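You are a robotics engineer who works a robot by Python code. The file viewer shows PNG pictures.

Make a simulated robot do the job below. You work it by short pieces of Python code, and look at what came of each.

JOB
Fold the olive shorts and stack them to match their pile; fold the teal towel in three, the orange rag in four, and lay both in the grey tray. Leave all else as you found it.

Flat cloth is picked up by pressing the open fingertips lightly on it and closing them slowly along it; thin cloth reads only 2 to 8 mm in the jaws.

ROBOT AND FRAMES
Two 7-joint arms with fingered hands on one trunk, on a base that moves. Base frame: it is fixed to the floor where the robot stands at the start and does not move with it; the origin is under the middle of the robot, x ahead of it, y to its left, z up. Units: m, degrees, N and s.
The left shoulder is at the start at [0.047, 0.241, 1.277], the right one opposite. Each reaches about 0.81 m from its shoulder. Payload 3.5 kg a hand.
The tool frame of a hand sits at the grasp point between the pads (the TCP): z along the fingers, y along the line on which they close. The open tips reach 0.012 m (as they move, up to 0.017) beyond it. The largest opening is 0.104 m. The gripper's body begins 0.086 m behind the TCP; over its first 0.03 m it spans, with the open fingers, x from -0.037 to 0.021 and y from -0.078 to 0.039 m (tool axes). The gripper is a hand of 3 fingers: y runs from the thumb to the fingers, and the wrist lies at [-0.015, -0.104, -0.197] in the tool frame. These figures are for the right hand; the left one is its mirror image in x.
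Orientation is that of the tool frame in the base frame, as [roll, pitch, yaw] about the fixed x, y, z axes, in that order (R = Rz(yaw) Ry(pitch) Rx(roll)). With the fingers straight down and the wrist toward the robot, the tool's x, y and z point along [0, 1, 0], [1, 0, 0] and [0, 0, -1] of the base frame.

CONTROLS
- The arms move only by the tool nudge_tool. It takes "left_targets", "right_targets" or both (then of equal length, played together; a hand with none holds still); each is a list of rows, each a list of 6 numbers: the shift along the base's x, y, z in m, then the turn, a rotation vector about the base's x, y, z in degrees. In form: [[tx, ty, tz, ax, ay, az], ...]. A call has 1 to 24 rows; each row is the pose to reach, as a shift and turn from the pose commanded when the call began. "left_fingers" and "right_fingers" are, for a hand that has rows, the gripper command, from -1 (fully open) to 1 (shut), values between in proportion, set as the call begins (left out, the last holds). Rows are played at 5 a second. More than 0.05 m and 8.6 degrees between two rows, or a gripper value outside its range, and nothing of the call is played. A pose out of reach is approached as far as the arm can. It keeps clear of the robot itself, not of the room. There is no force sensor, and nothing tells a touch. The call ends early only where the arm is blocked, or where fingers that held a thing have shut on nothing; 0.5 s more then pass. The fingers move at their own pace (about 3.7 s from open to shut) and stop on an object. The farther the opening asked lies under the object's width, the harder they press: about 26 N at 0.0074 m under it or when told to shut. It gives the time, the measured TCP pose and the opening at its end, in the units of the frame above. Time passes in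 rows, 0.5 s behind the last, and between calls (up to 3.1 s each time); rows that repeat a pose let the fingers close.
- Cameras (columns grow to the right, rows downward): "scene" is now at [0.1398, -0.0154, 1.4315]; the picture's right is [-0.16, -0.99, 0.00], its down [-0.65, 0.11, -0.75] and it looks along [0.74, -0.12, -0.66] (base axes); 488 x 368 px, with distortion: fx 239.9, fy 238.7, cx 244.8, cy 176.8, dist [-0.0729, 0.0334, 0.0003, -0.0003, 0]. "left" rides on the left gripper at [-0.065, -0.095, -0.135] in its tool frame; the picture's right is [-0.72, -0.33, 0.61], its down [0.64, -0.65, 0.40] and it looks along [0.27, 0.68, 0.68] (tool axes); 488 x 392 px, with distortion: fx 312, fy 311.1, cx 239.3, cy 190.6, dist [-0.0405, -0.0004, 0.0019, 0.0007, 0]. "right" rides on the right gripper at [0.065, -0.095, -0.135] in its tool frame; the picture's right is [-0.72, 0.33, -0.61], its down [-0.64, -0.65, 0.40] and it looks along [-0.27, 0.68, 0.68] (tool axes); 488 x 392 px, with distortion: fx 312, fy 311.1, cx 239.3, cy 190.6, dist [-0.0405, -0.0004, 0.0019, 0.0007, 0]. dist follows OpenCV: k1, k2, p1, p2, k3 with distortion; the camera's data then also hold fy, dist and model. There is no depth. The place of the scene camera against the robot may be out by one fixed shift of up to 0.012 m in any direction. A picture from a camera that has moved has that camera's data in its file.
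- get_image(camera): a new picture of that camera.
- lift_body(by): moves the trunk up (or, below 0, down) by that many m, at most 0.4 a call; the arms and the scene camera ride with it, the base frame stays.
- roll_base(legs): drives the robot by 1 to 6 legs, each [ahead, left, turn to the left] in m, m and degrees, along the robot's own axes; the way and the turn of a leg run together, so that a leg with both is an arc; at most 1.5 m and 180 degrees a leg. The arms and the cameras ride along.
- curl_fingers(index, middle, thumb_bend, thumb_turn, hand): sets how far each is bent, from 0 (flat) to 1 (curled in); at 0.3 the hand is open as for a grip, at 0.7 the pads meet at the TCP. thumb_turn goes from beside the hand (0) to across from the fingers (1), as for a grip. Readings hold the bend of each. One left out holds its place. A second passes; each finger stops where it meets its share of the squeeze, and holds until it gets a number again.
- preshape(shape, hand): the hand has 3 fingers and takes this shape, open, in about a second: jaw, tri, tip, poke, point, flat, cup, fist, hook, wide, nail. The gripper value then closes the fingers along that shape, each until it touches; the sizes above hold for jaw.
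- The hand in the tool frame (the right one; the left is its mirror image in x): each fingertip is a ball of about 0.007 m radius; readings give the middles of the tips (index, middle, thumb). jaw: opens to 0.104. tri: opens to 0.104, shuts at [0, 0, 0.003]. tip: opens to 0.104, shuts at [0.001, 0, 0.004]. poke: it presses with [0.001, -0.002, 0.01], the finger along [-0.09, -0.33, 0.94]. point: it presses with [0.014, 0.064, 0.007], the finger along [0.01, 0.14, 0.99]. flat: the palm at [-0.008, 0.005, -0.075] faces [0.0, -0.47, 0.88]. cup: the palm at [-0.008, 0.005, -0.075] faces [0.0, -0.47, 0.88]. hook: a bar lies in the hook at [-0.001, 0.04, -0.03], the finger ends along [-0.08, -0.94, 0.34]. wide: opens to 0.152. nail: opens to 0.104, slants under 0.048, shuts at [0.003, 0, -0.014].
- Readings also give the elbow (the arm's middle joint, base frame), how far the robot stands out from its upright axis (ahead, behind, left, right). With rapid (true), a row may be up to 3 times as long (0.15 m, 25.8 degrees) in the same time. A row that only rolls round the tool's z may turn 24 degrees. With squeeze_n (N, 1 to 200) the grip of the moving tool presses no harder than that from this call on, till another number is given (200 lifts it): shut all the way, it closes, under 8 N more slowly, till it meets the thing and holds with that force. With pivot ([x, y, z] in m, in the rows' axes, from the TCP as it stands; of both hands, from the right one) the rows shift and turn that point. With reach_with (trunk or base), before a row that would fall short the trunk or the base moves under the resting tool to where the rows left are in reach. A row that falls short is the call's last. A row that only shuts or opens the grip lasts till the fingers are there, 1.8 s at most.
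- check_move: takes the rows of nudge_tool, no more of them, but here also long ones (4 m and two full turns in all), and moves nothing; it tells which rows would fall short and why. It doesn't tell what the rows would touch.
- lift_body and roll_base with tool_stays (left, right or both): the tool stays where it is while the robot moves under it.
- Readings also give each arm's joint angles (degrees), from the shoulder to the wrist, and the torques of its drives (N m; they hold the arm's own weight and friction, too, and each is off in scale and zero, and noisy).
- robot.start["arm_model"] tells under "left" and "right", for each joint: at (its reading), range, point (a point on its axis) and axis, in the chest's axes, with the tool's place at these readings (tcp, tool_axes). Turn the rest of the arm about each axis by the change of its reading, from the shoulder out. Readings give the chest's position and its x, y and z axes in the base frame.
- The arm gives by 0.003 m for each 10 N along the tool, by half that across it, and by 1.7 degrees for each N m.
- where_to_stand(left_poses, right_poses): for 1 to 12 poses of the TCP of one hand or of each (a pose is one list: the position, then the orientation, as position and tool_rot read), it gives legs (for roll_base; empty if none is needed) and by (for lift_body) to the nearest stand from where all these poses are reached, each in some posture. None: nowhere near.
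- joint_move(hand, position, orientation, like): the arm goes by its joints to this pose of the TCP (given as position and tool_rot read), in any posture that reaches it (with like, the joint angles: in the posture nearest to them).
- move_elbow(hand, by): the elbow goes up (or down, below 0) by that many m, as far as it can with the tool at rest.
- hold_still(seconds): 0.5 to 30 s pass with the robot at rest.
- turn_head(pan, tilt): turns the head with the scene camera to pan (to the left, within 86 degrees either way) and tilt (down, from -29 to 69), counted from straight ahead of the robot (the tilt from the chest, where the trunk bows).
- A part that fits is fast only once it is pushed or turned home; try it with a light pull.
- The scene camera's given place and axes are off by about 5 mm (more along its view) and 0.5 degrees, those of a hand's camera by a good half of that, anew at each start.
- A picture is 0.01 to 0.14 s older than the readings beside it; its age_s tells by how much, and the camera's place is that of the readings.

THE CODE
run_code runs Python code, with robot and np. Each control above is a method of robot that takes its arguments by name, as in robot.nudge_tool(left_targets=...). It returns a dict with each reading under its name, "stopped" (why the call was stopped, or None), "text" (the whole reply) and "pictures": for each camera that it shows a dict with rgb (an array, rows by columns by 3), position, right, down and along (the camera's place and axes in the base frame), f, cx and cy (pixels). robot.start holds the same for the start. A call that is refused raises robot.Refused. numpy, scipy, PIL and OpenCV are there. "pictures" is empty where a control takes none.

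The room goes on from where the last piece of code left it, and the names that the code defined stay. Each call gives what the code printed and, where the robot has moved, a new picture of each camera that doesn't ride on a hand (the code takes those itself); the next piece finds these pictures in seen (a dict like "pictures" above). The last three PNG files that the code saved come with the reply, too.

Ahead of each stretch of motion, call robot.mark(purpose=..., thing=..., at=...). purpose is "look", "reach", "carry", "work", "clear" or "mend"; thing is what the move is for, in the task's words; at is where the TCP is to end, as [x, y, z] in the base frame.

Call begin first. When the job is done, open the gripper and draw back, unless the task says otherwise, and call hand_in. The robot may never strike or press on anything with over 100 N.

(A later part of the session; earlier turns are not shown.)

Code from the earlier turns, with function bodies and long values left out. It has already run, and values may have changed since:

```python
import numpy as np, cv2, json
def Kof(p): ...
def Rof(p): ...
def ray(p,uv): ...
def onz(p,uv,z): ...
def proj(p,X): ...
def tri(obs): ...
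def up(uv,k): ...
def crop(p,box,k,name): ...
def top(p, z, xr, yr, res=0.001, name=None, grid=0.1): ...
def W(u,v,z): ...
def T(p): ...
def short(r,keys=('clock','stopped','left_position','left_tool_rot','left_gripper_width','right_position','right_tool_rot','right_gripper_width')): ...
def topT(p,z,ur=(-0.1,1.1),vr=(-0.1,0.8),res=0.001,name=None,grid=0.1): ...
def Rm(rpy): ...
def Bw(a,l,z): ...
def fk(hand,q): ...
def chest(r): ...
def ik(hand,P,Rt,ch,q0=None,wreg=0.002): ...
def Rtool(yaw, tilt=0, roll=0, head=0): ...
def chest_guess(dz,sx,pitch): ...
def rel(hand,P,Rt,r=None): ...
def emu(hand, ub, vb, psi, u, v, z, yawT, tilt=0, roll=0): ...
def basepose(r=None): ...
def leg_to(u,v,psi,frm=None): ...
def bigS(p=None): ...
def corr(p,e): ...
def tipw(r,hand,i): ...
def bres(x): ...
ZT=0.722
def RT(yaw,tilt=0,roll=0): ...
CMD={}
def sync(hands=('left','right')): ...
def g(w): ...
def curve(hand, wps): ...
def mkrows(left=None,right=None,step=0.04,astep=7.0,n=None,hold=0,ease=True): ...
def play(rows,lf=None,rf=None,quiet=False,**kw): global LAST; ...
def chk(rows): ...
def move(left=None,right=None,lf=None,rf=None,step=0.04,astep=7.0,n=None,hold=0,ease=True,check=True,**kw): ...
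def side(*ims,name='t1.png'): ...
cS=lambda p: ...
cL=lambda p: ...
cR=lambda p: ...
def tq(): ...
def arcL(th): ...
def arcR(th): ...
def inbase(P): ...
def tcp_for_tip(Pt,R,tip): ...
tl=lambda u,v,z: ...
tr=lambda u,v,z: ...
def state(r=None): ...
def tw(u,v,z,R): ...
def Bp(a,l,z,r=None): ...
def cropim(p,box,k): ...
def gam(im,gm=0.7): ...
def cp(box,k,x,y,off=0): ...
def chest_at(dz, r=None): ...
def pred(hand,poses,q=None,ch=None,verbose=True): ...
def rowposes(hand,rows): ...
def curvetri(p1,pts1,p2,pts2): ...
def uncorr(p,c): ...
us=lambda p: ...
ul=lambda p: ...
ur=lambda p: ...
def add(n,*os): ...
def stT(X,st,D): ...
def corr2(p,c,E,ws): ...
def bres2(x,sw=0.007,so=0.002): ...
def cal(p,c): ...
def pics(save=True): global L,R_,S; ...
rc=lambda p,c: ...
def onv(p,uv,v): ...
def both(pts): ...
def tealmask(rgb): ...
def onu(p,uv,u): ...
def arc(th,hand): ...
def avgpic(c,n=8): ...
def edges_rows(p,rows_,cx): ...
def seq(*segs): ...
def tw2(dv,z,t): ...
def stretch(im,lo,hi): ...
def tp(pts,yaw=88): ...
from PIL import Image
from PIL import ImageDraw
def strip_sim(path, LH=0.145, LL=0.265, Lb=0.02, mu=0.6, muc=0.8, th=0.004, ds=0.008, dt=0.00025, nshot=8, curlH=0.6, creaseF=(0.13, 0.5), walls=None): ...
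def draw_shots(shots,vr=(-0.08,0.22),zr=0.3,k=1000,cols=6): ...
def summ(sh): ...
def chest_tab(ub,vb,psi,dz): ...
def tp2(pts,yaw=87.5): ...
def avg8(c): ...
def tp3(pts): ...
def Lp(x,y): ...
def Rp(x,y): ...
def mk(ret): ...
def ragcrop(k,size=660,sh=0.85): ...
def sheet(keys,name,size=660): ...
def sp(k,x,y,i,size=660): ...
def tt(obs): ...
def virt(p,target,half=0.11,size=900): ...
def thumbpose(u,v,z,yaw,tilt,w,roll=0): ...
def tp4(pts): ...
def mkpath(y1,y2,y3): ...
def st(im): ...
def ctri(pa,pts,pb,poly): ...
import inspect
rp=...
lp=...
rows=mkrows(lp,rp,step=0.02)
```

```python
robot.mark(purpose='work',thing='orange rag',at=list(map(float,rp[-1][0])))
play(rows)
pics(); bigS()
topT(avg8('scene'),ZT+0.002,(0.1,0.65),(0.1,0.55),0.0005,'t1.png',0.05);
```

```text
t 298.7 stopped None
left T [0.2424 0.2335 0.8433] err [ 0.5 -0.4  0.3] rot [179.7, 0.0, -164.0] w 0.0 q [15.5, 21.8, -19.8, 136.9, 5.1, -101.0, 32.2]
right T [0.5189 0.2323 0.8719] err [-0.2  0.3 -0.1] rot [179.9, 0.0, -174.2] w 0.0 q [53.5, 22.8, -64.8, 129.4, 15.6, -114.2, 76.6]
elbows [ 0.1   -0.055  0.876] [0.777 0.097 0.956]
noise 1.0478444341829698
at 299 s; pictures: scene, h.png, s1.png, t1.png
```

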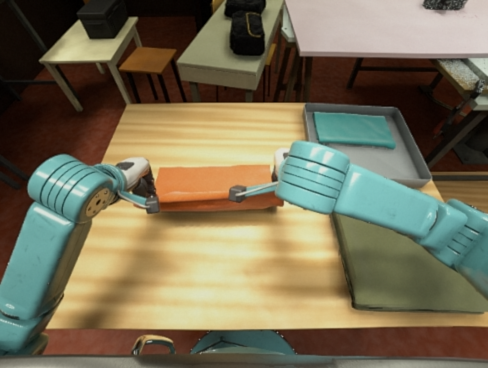

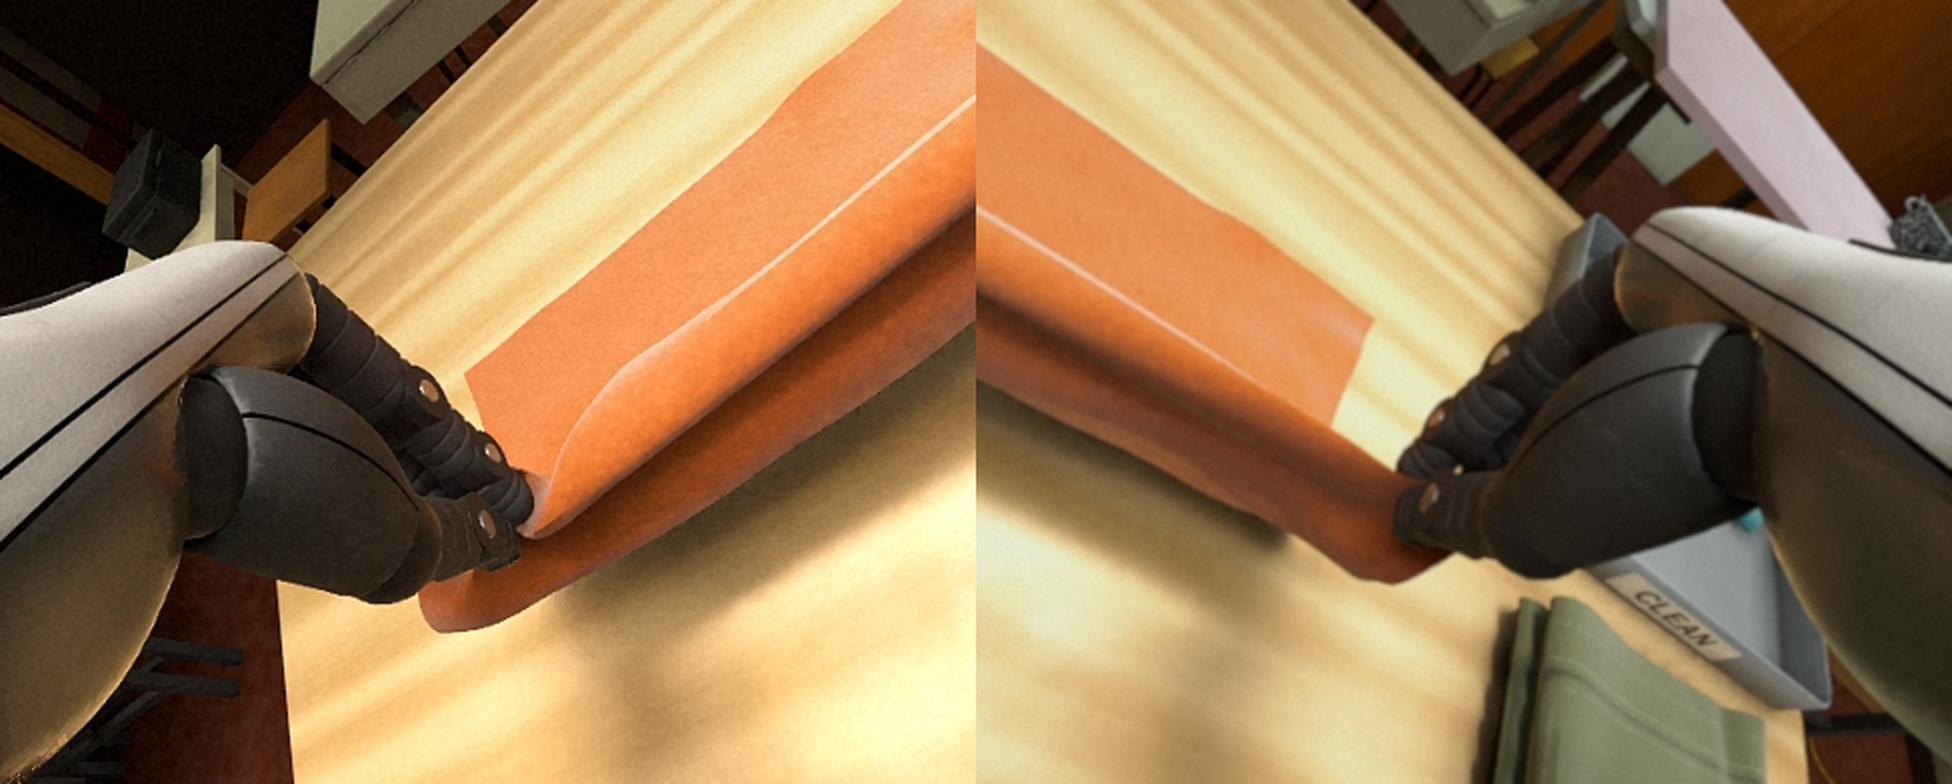

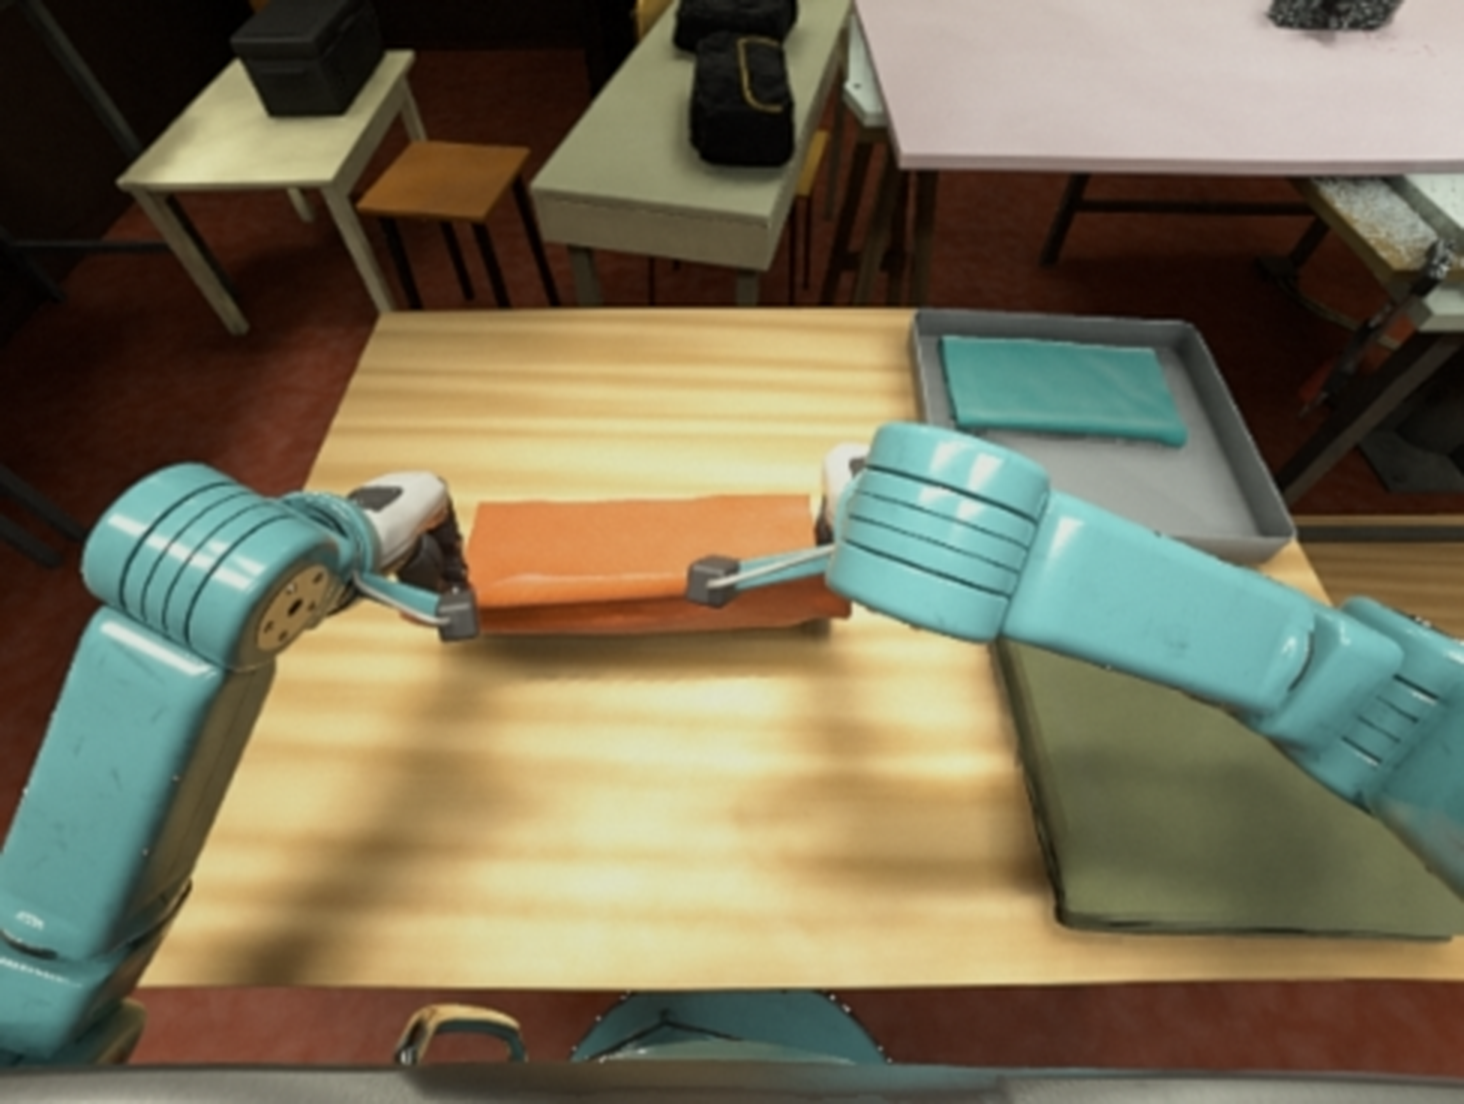

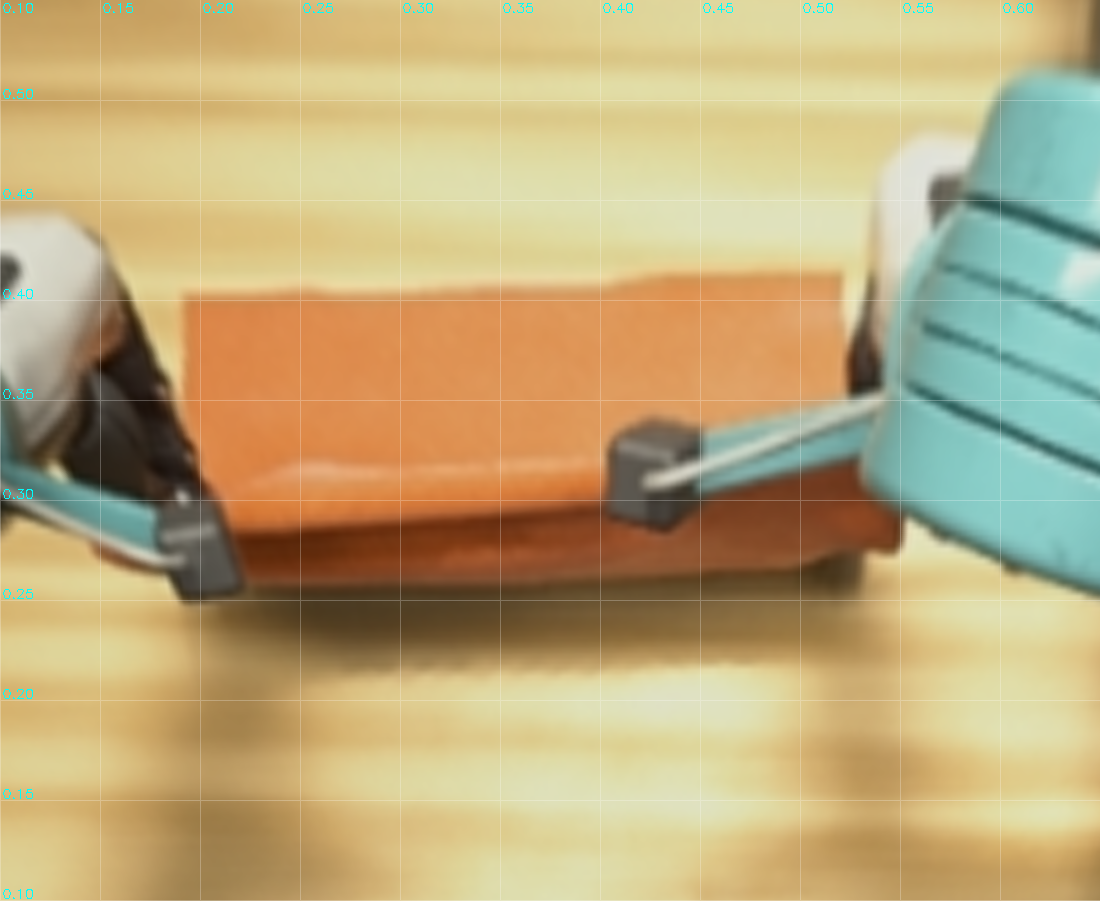

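```python
La,Ra=avg8('left'),avg8('right')
a=topT(La,ZT+0.002,(0.12,0.60),(0.18,0.48),0.0005,None,0.05)
b=topT(Ra,ZT+0.002,(0.12,0.60),(0.18,0.48),0.0005,None,0.05)
side(a,b,name='t1.png')
print(T(onz(La,up((466,372),2),ZT+0.002)),T(onz(Ra,up((1371-976,319),2),ZT+0.002)))
```

```text
noise 5.962764207628445
noise 2.7692627991982564
[0.19419481 0.40332008 0.724     ] [0.52008883 0.41267638 0.724     ]
at 299 s; pictures: t1.png
```

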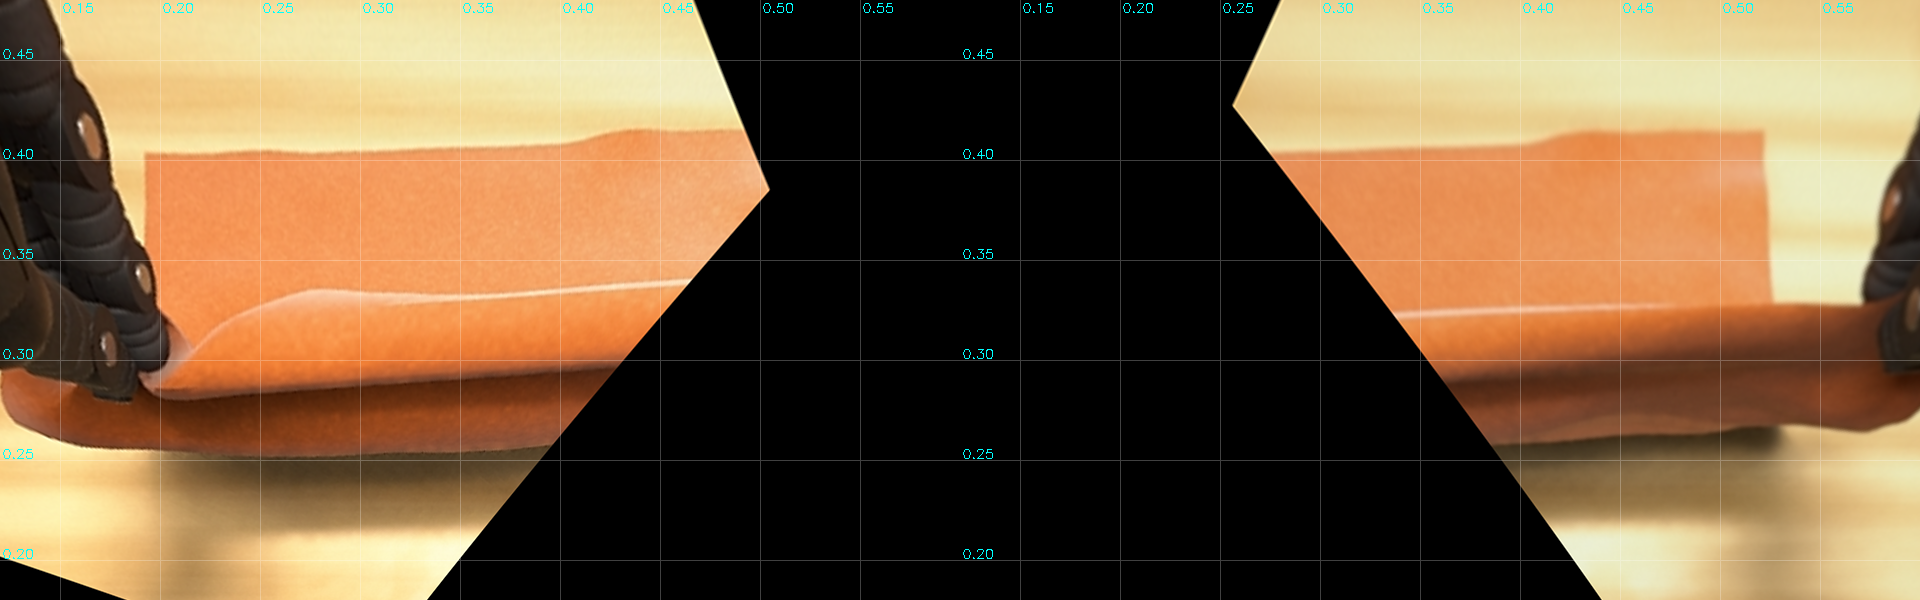

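```python
rp=[(W(0.515,0.276,ZT+0.135),RT(85,0)),(W(0.513,0.325,ZT+0.100),RT(86,0)),(W(0.511,0.357,ZT+0.062),RT(86,0)),(W(0.510,0.369,ZT+0.038),RT(86,0))]
lp=[(W(0.238,0.2625,ZT+0.108),RT(96,0)),(W(0.236,0.299,ZT+0.079),RT(97,0)),(W(0.234,0.323,ZT+0.052),RT(98,0)),(W(0.233,0.332,ZT+0.036),RT(98,0))]
rows=mkrows(lp,rp,step=0.018); chk(rows)
pred('left',rowposes('left',rows)); pred('right',rowposes('right',rows))
robot.mark(purpose='work',thing='orange rag',at=list(map(float,W(0.510,0.369,ZT+0.012))))
play(rows)
pics(); bigS()
topT(avg8('scene'),ZT+0.002,(0.1,0.65),(0.1,0.55),0.0005,'t1.png',0.05);
```

```text
13 rows: every row is in reach
left fingertips at the last pose, as now bent (base frame): [[0.827, -0.5, 0.755], [0.809, -0.504, 0.754], [0.821, -0.509, 0.755]]
right fingertips at the last pose, as now bent (base frame): [[1.078, -0.403, 0.755], [1.094, -0.405, 0.756], [1.085, -0.414, 0.757]]
left end q [ 23.  17. -21. 106.   2. -80.  32.] maxerr 0.0 elbow end [ 0.124 -0.02   0.878] lowest [ 0.101 -0.052  0.877]
right end q [ 55.  18. -67.  88.  14. -78.  67.] maxerr 0.0 elbow end [0.75  0.108 0.958] lowest [0.778 0.098 0.958]
t 301.9 stopped None
left T [0.2335 0.3318 0.7584] err [ 0.5 -0.   0.4] rot [179.8, -0.3, -159.9] w 0.0 q [23.0, 17.9, -21.9, 106.4, 2.0, -80.1, 33.0]
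right T [0.5096 0.3695 0.7597] err [-0.5  0.4 -0.3] rot [179.9, 0.2, -172.2] w 0.0 q [54.4, 16.9, -65.7, 88.0, 13.0, -78.7, 66.3]
elbows [ 0.12  -0.019  0.88 ] [0.747 0.106 0.954]
noise 1.0506296139502698
at 302 s; pictures: scene, h.png, s1.png, t1.png
```

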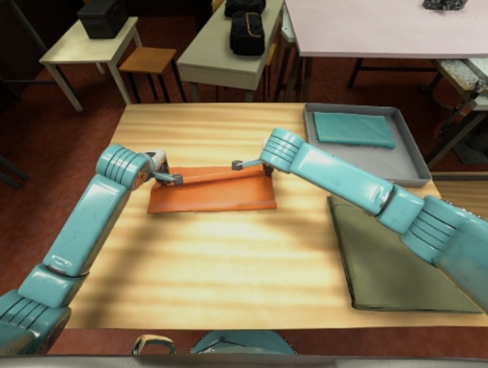

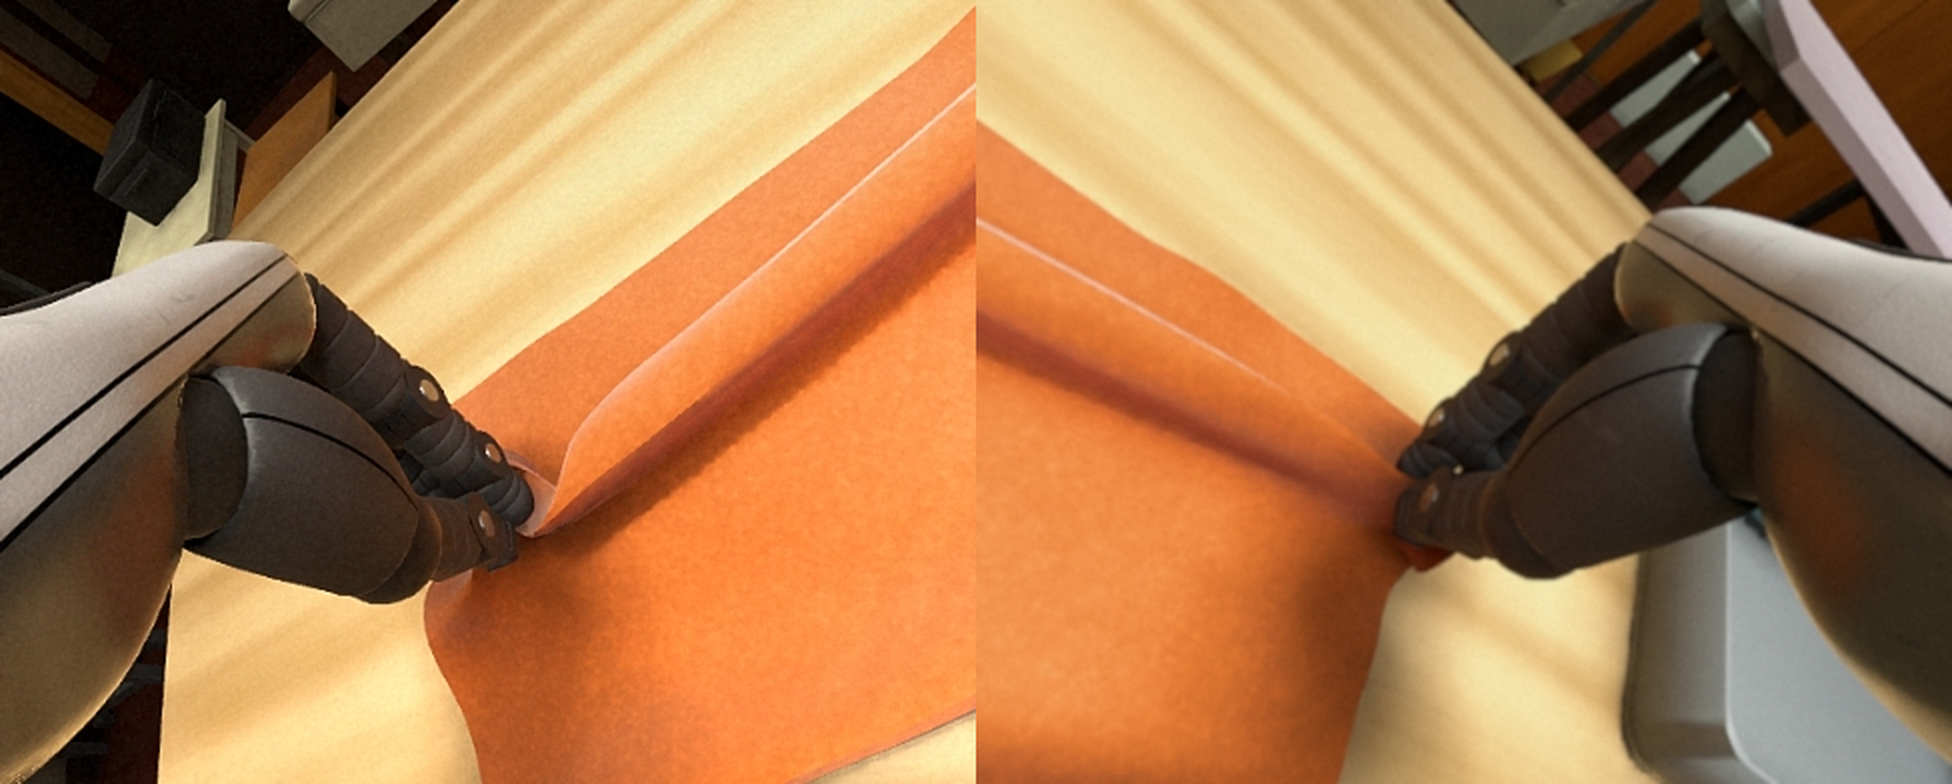

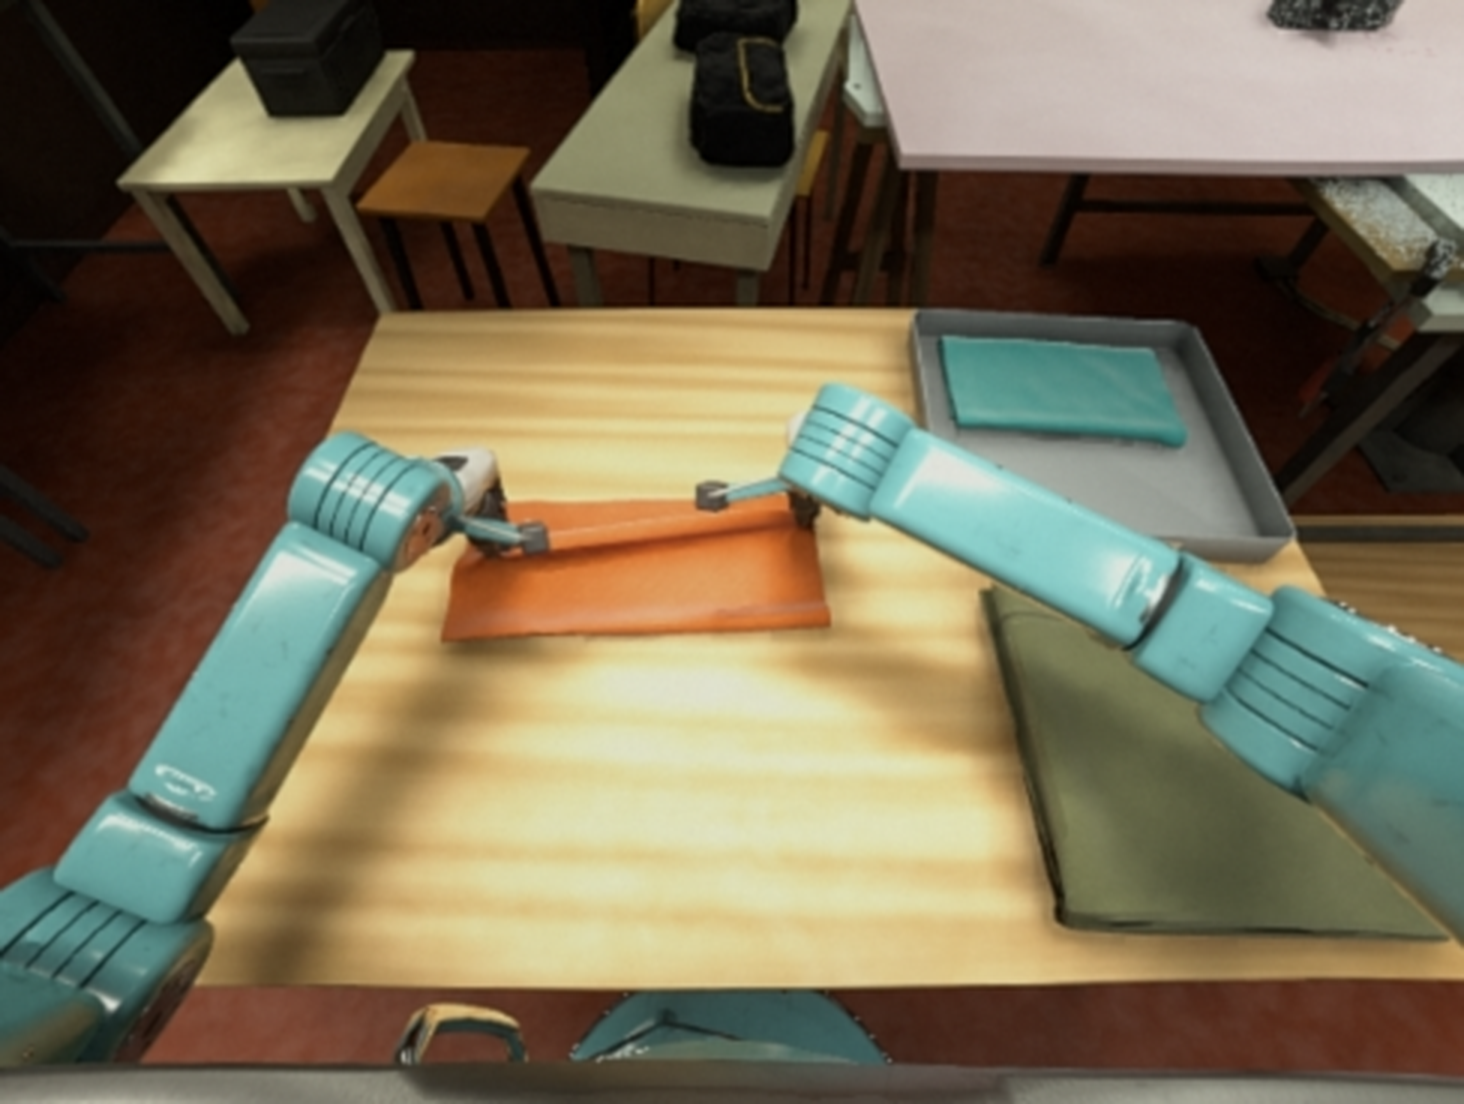

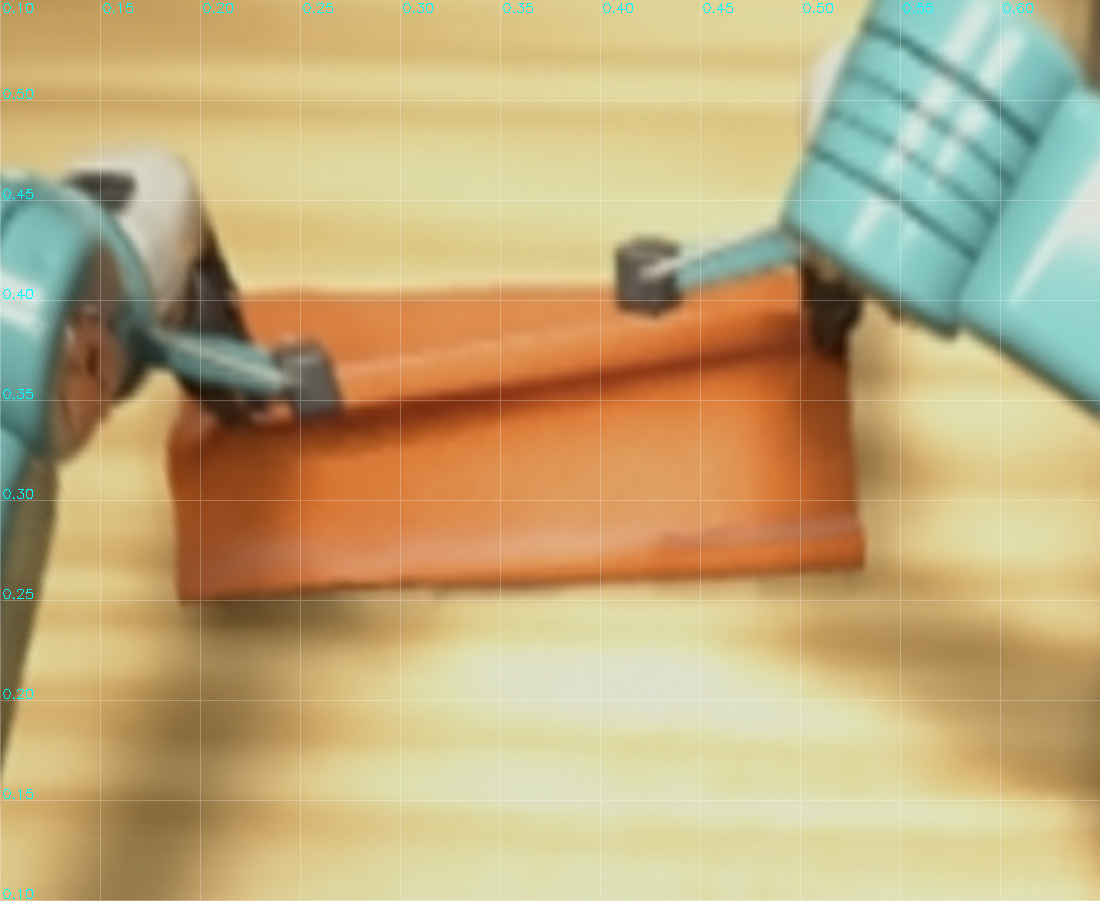

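```python
Sa,La,Ra=avg8('scene'),avg8('left'),avg8('right')
a=topT(La,ZT+0.002,(0.14,0.58),(0.20,0.46),0.00045,None,0.05)
b=topT(Ra,ZT+0.002,(0.14,0.58),(0.20,0.46),0.00045,None,0.05)
side(a,b,name='t1.png')
i1,_,_=virt(Sa,W(0.21,0.29,0.73),0.07,900); i2,_,_=virt(Sa,W(0.50,0.31,0.73),0.07,900)
side(gam(i1,0.8) if False else i1,i2,name='t2.png')
i1,_,_=virt(La,W(0.24,0.345,0.745),0.05,900); i2,_,_=virt(Ra,W(0.50,0.375,0.745),0.05,900)
side(i1,i2,name='t3.png')
print([T(p['position']).round(3) for p in (Sa,La,Ra)])
```

```text
noise 1.049751106066531
noise 5.492101500396186
noise 1.792708416507946
[array([ 0.449, -0.028,  1.291]), array([0.314, 0.248, 0.892]), array([0.438, 0.279, 0.891])]
at 302 s; pictures: t1.png, t2.png, t3.png
```

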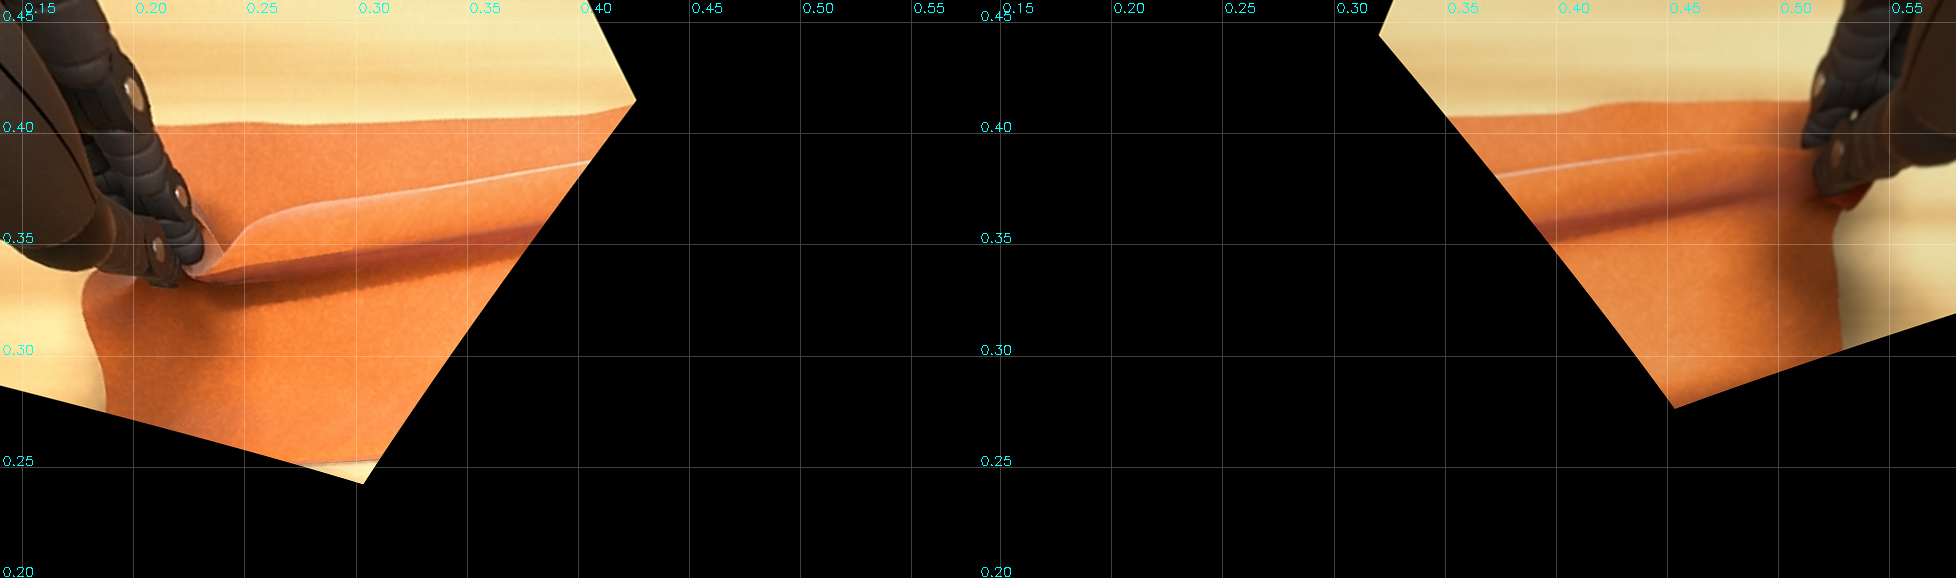

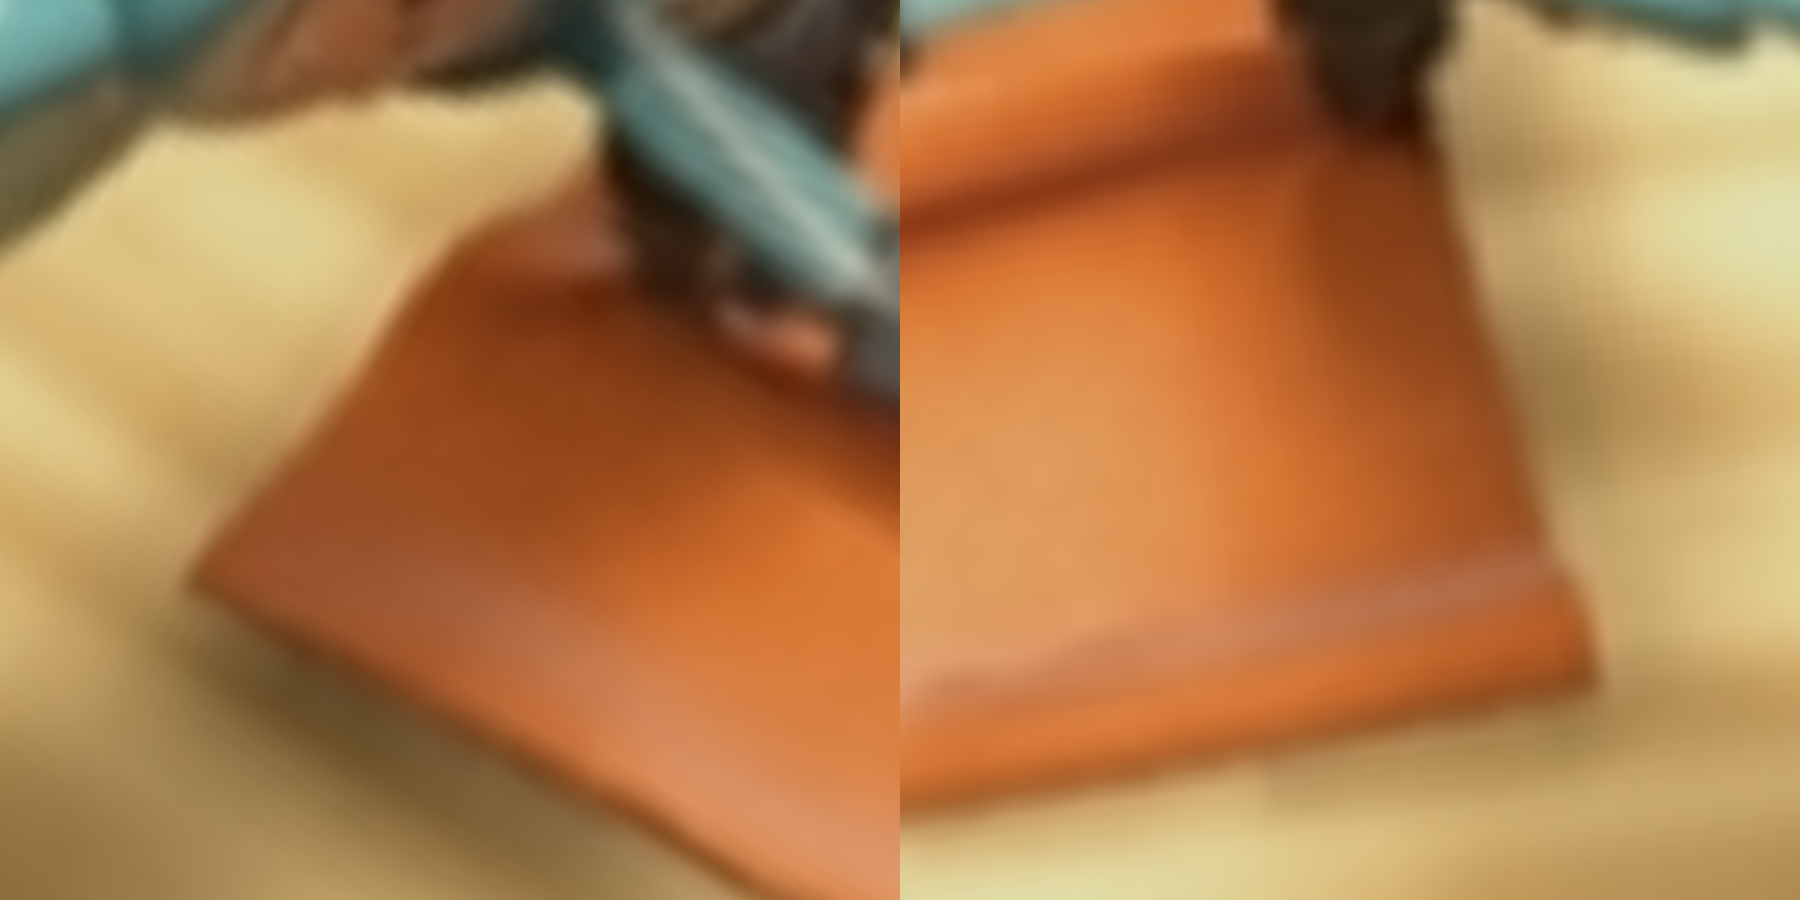

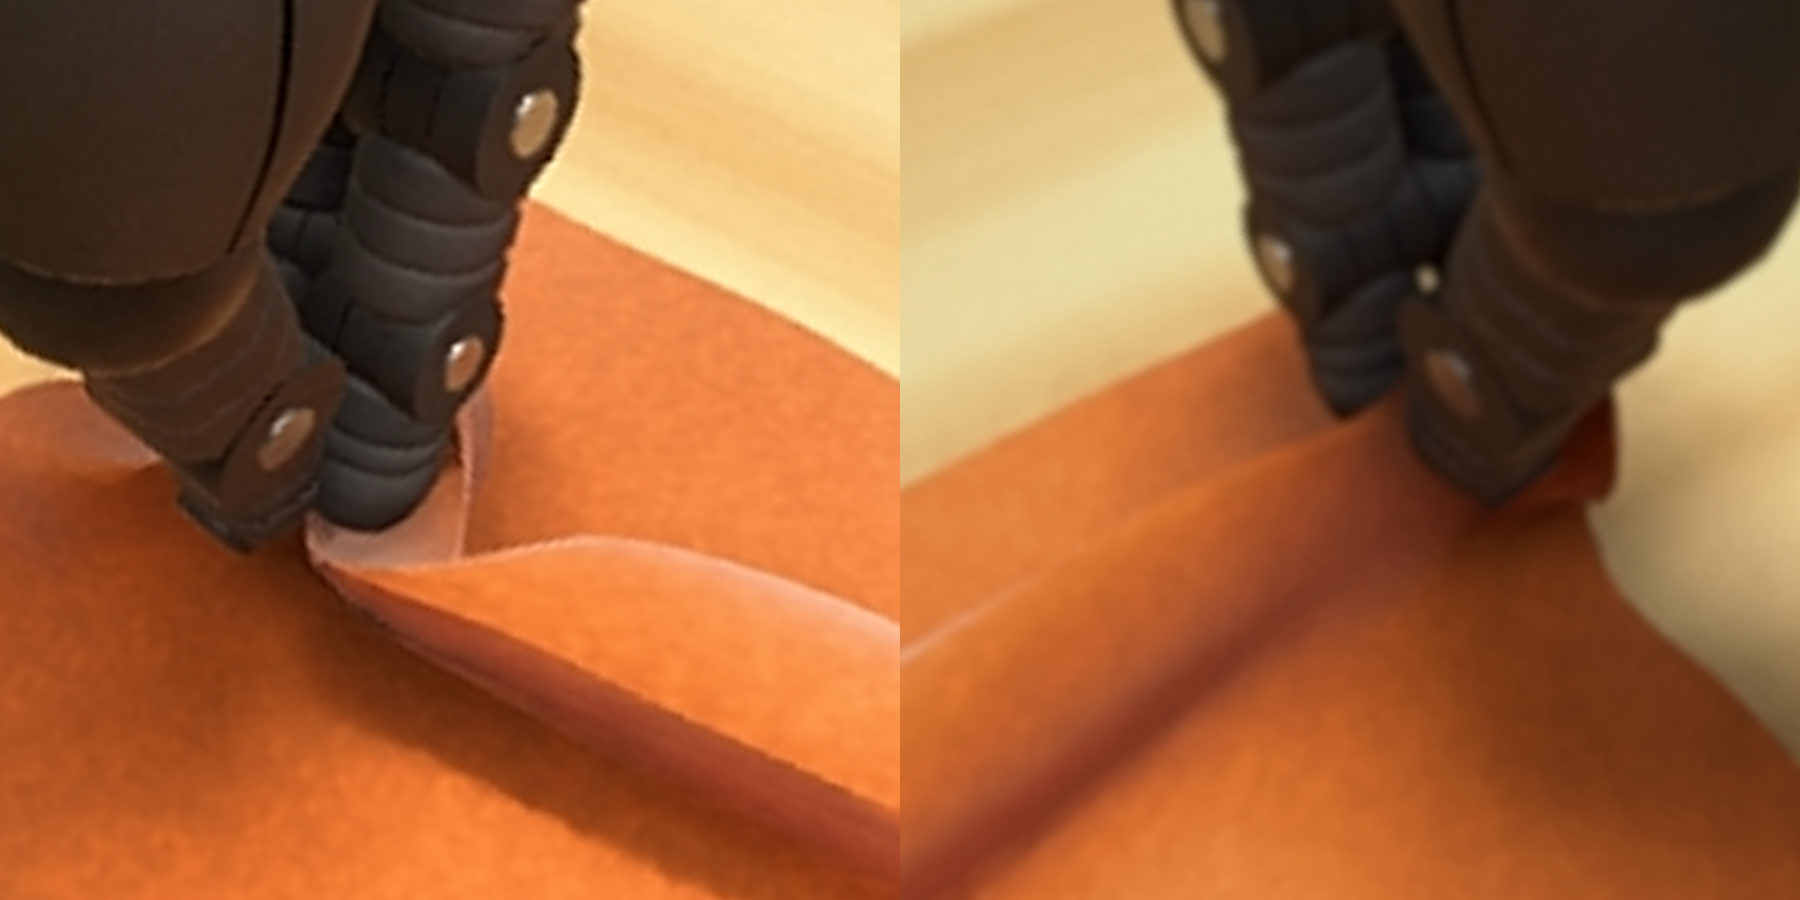

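```python
def sim1(path,sg=0.277,Ltot=0.327,Lb=0.016,mu=0.6,muc=0.8,th=0.003,ds=0.0065,dt=2e-4,shots_t=None,X0=None,trel=1e9,kink=0.9,ktor=0.3):
    # single strip, node at arc length sg from the bottom edge is driven along path rows (t,v,h)
    path=np.array(path,float); G=9.81; B=G*Lb**3; EA=150.
    n1=int(round(sg/ds)); n2=int(round((Ltot-sg)/ds)); l0=np.r_[[sg/n1]*n1,[(Ltot-sg)/n2]*n2]; N=n1+n2+1
    pos=lambda t:np.array([np.interp(t,path[:,0],path[:,k]) for k in (1,2)])
    if X0 is None:
        p=pos(0); X=np.zeros((N,2)); X[n1]=p
        for i in range(n1-1,-1,-1):
            a=min(np.pi/2,(n1-i)*0.5); X[i]=X[i+1]+l0[i]*np.array([-np.cos(a),-np.sin(a)])
            if i<4: X[i]=X[i+1]+l0[i]*np.array([np.sin(0.2*(4-i)),-np.cos(0.2*(4-i))])
        for i in range(n1+1,N):
            a=min(np.pi/2,(i-n1)*0.5); X[i]=X[i-1]+l0[i-1]*np.array([np.cos(a),-np.sin(a)])
    else: X=X0.copy()
    Vv=np.zeros_like(X); sa=np.arange(N-1); sb=sa+1; e1=np.arange(N-2); e2=e1+1
    m=ds; kc=5*m*G/4e-4
    I,J=np.meshgrid(np.arange(N),sa,indexing='ij'); okp=np.abs(I-J-0.5)>=2
    nst=int(path[-1,0]/dt); marks={min(nst-1,int(t/dt)) for t in (shots_t if shots_t is not None else path[1:,0])}; shots=[]
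    for it in range(nst):
        t=it*dt; held=t<trel
        if it%20==0:
            c0=pos(t); cv=(pos(t+20*dt)-c0)/(20*dt)
            if held: X[n1]=c0
            mid=(X[sa]+X[sb])/2; D=np.linalg.norm(X[:,None]-mid[None],axis=2); pi,pj=np.nonzero((D<0.009)&okp)
        F=np.zeros_like(X); F[:,1]-=m*G; F-=m*8*Vv
        E=X[sb]-X[sa]; ln=np.sqrt((E*E).sum(1)); Tn=E/ln[:,None]; Nn=np.c_[-Tn[:,1],Tn[:,0]]
        fs=(EA*(ln-l0)/l0+2.0*((Vv[sb]-Vv[sa])*Tn).sum(1))[:,None]*Tn
        ang=np.arctan2(Tn[e1,0]*Tn[e2,1]-Tn[e1,1]*Tn[e2,0],(Tn[e1]*Tn[e2]).sum(1))
        if held: ang[n1-1]+=kink
        M=B/ds*ang; tq_=np.zeros(N-1); tq_[e1]+=M; tq_[e2]-=M
        if held:
            d=X[n1+1]-X[n1-1]; a=np.arctan2(d[1],d[0]); tq_[n1-1:n1+1]-=ktor*B/ds*a
        fb=(tq_/ln)[:,None]*Nn
        F[sa]+=fs-fb; F[sb]+=-fs+fb
        pen=np.maximum(th/2-X[:,1],0); fn=kc*pen; F[:,1]+=fn-(pen>0)*m*100*Vv[:,1]
        F[:,0]-=np.clip(Vv[:,0]*m/dt*0.5,-mu*fn,mu*fn)
        if len(pi):
            r=X[pi]-X[sa[pj]]; s=np.clip((r*Tn[pj]).sum(1)/ln[pj],0,1); dv=r-E[pj]*s[:,None]; dd=np.sqrt((dv*dv).sum(1))+1e-9
            a=dd<th
            if a.any():
                i,j,s=pi[a],pj[a],s[a]; n=dv[a]/dd[a,None]; f=kc*0.7*(th-dd[a]); tt_=np.c_[-n[:,1],n[:,0]]
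                vr=Vv[i]-(Vv[sa[j]]*(1-s[:,None])+Vv[sb[j]]*s[:,None])
                ft=-np.clip((vr*tt_).sum(1)*m/dt*0.12,-muc*f,muc*f)
                ff=n*(f-m*40*(vr*n).sum(1))[:,None]+tt_*ft[:,None]
                np.add.at(F,i,ff); np.add.at(F,sa[j],-ff*(1-s[:,None])); np.add.at(F,sb[j],-ff*s[:,None])
        Vv+=F/m*dt
        if held: Vv[n1]=cv
        X+=Vv*dt
        if it in marks: shots.append((X.copy(),n1,t))
    return shots
def draw1(rowsS,vr=(0.22,0.45),zr=0.13,k=1400,name='t1.png'):
    cols=max(len(s) for s in rowsS); k=min(k,int(1990/cols/(vr[1]-vr[0]))); w=int((vr[1]-vr[0])*k); h=int(zr*k)
    im=Image.new('RGB',(w*cols,(h+10)*len(rowsS)),'white'); d=ImageDraw.Draw(im)
    for r,shots in enumerate(rowsS):
        for c,(X,n1,t) in enumerate(shots):
            ox,oy=c*w,r*(h+10); f=lambda P:[(ox+(p[0]-vr[0])*k,oy+h-min(p[1],zr)*k) for p in P]
            for v in np.arange(0.25,0.451,0.05): d.line(f([(v,0),(v,-0.005)]),fill='black')
            d.line(f(X[:n1+1]),fill='blue',width=2); d.line(f(X[n1:]),fill='red',width=2)
            d.text((ox+5,oy+5),'%.1f fold %.3f edges %.3f %.3f'%(t,X[:,0].min(),X[0,0],X[-1,0]),fill='black')
    im.save(name)
import time
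t0=time.time(); res=[];base1={}
for Lb in (0.011,0.014,0.018):
    pth=[(0,0.42,0.295),(0.6,0.42,0.29),(1.0,0.398,0.26),(3.0,0.233,0.13),(3.4,0.233,0.13),(3.9,0.269,0.117),(4.5,0.312,0.085),(5.0,0.340,0.052),(5.4,0.3505,0.032),(5.9,0.3505,0.032)]
    sh=sim1(pth,sg=0.272,Lb=Lb,shots_t=[3.4,3.9,4.5,5.0,5.9]); res.append(sh); base1[Lb]=sh[-1][0]
draw1(res); print(time.time()-t0)
```

```text
11.106970310211182
at 302 s; pictures: t1.png
```

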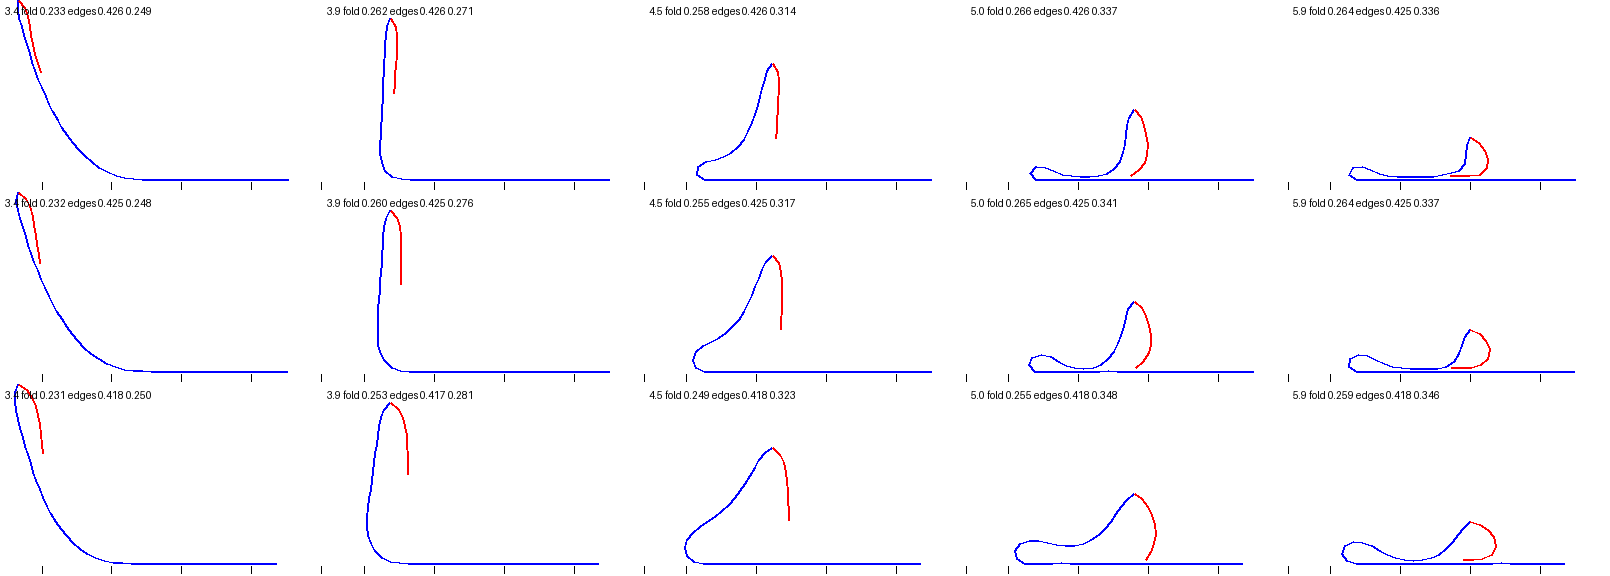

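```python
base1={}
for Lb in (0.013,0.017):
    off=0.018 if Lb<0.015 else 0.012
    pth=[(0,0.42-off,0.295),(0.6,0.42-off,0.29),(1.0,0.398-off,0.26),(3.0,0.233-off/2,0.13),(3.4,0.233-off/2,0.13),(3.9,0.269,0.117),(4.5,0.312,0.085),(5.0,0.340,0.052),(5.4,0.3505,0.032),(5.9,0.3505,0.032)]
    base1[Lb]=sim1(pth,sg=0.27,Lb=Lb,shots_t=[5.9])[-1][0]; X=base1[Lb]; print(X[0,0],X[:,0].min())
def cand(P,dts,Lb,muc,**k):
    t=np.r_[0,np.cumsum(dts)]; pth=[(a,)+tuple(b) for a,b in zip(t,[(0.3505,0.032)]+P)]
    pth.append((t[-1]+0.7,)+tuple(P[-1]))
    return sim1(pth,sg=0.27,Lb=Lb,muc=muc,X0=base1[Lb],trel=t[-1]+0.05,**k)
res=[]
C=[[(0.345,0.06),(0.33,0.045),(0.305,0.025),(0.30,0.013),(0.345,0.008)],
   [(0.335,0.07),(0.32,0.05),(0.285,0.03),(0.29,0.015),(0.345,0.008)],
   [(0.36,0.055),(0.345,0.04),(0.325,0.022),(0.325,0.012),(0.348,0.008)]]
for P in C:
    for Lb,muc in ((0.013,1.0),(0.017,0.8)):
        res.append(cand(P,[0.5,0.4,0.5,0.3,0.8],Lb,muc))
draw1(res,zr=0.09)
```

```text
0.39725116941727234 0.2505881725941876
0.40693008715693424 0.25467645015079887
at 302 s; pictures: t1.png
```

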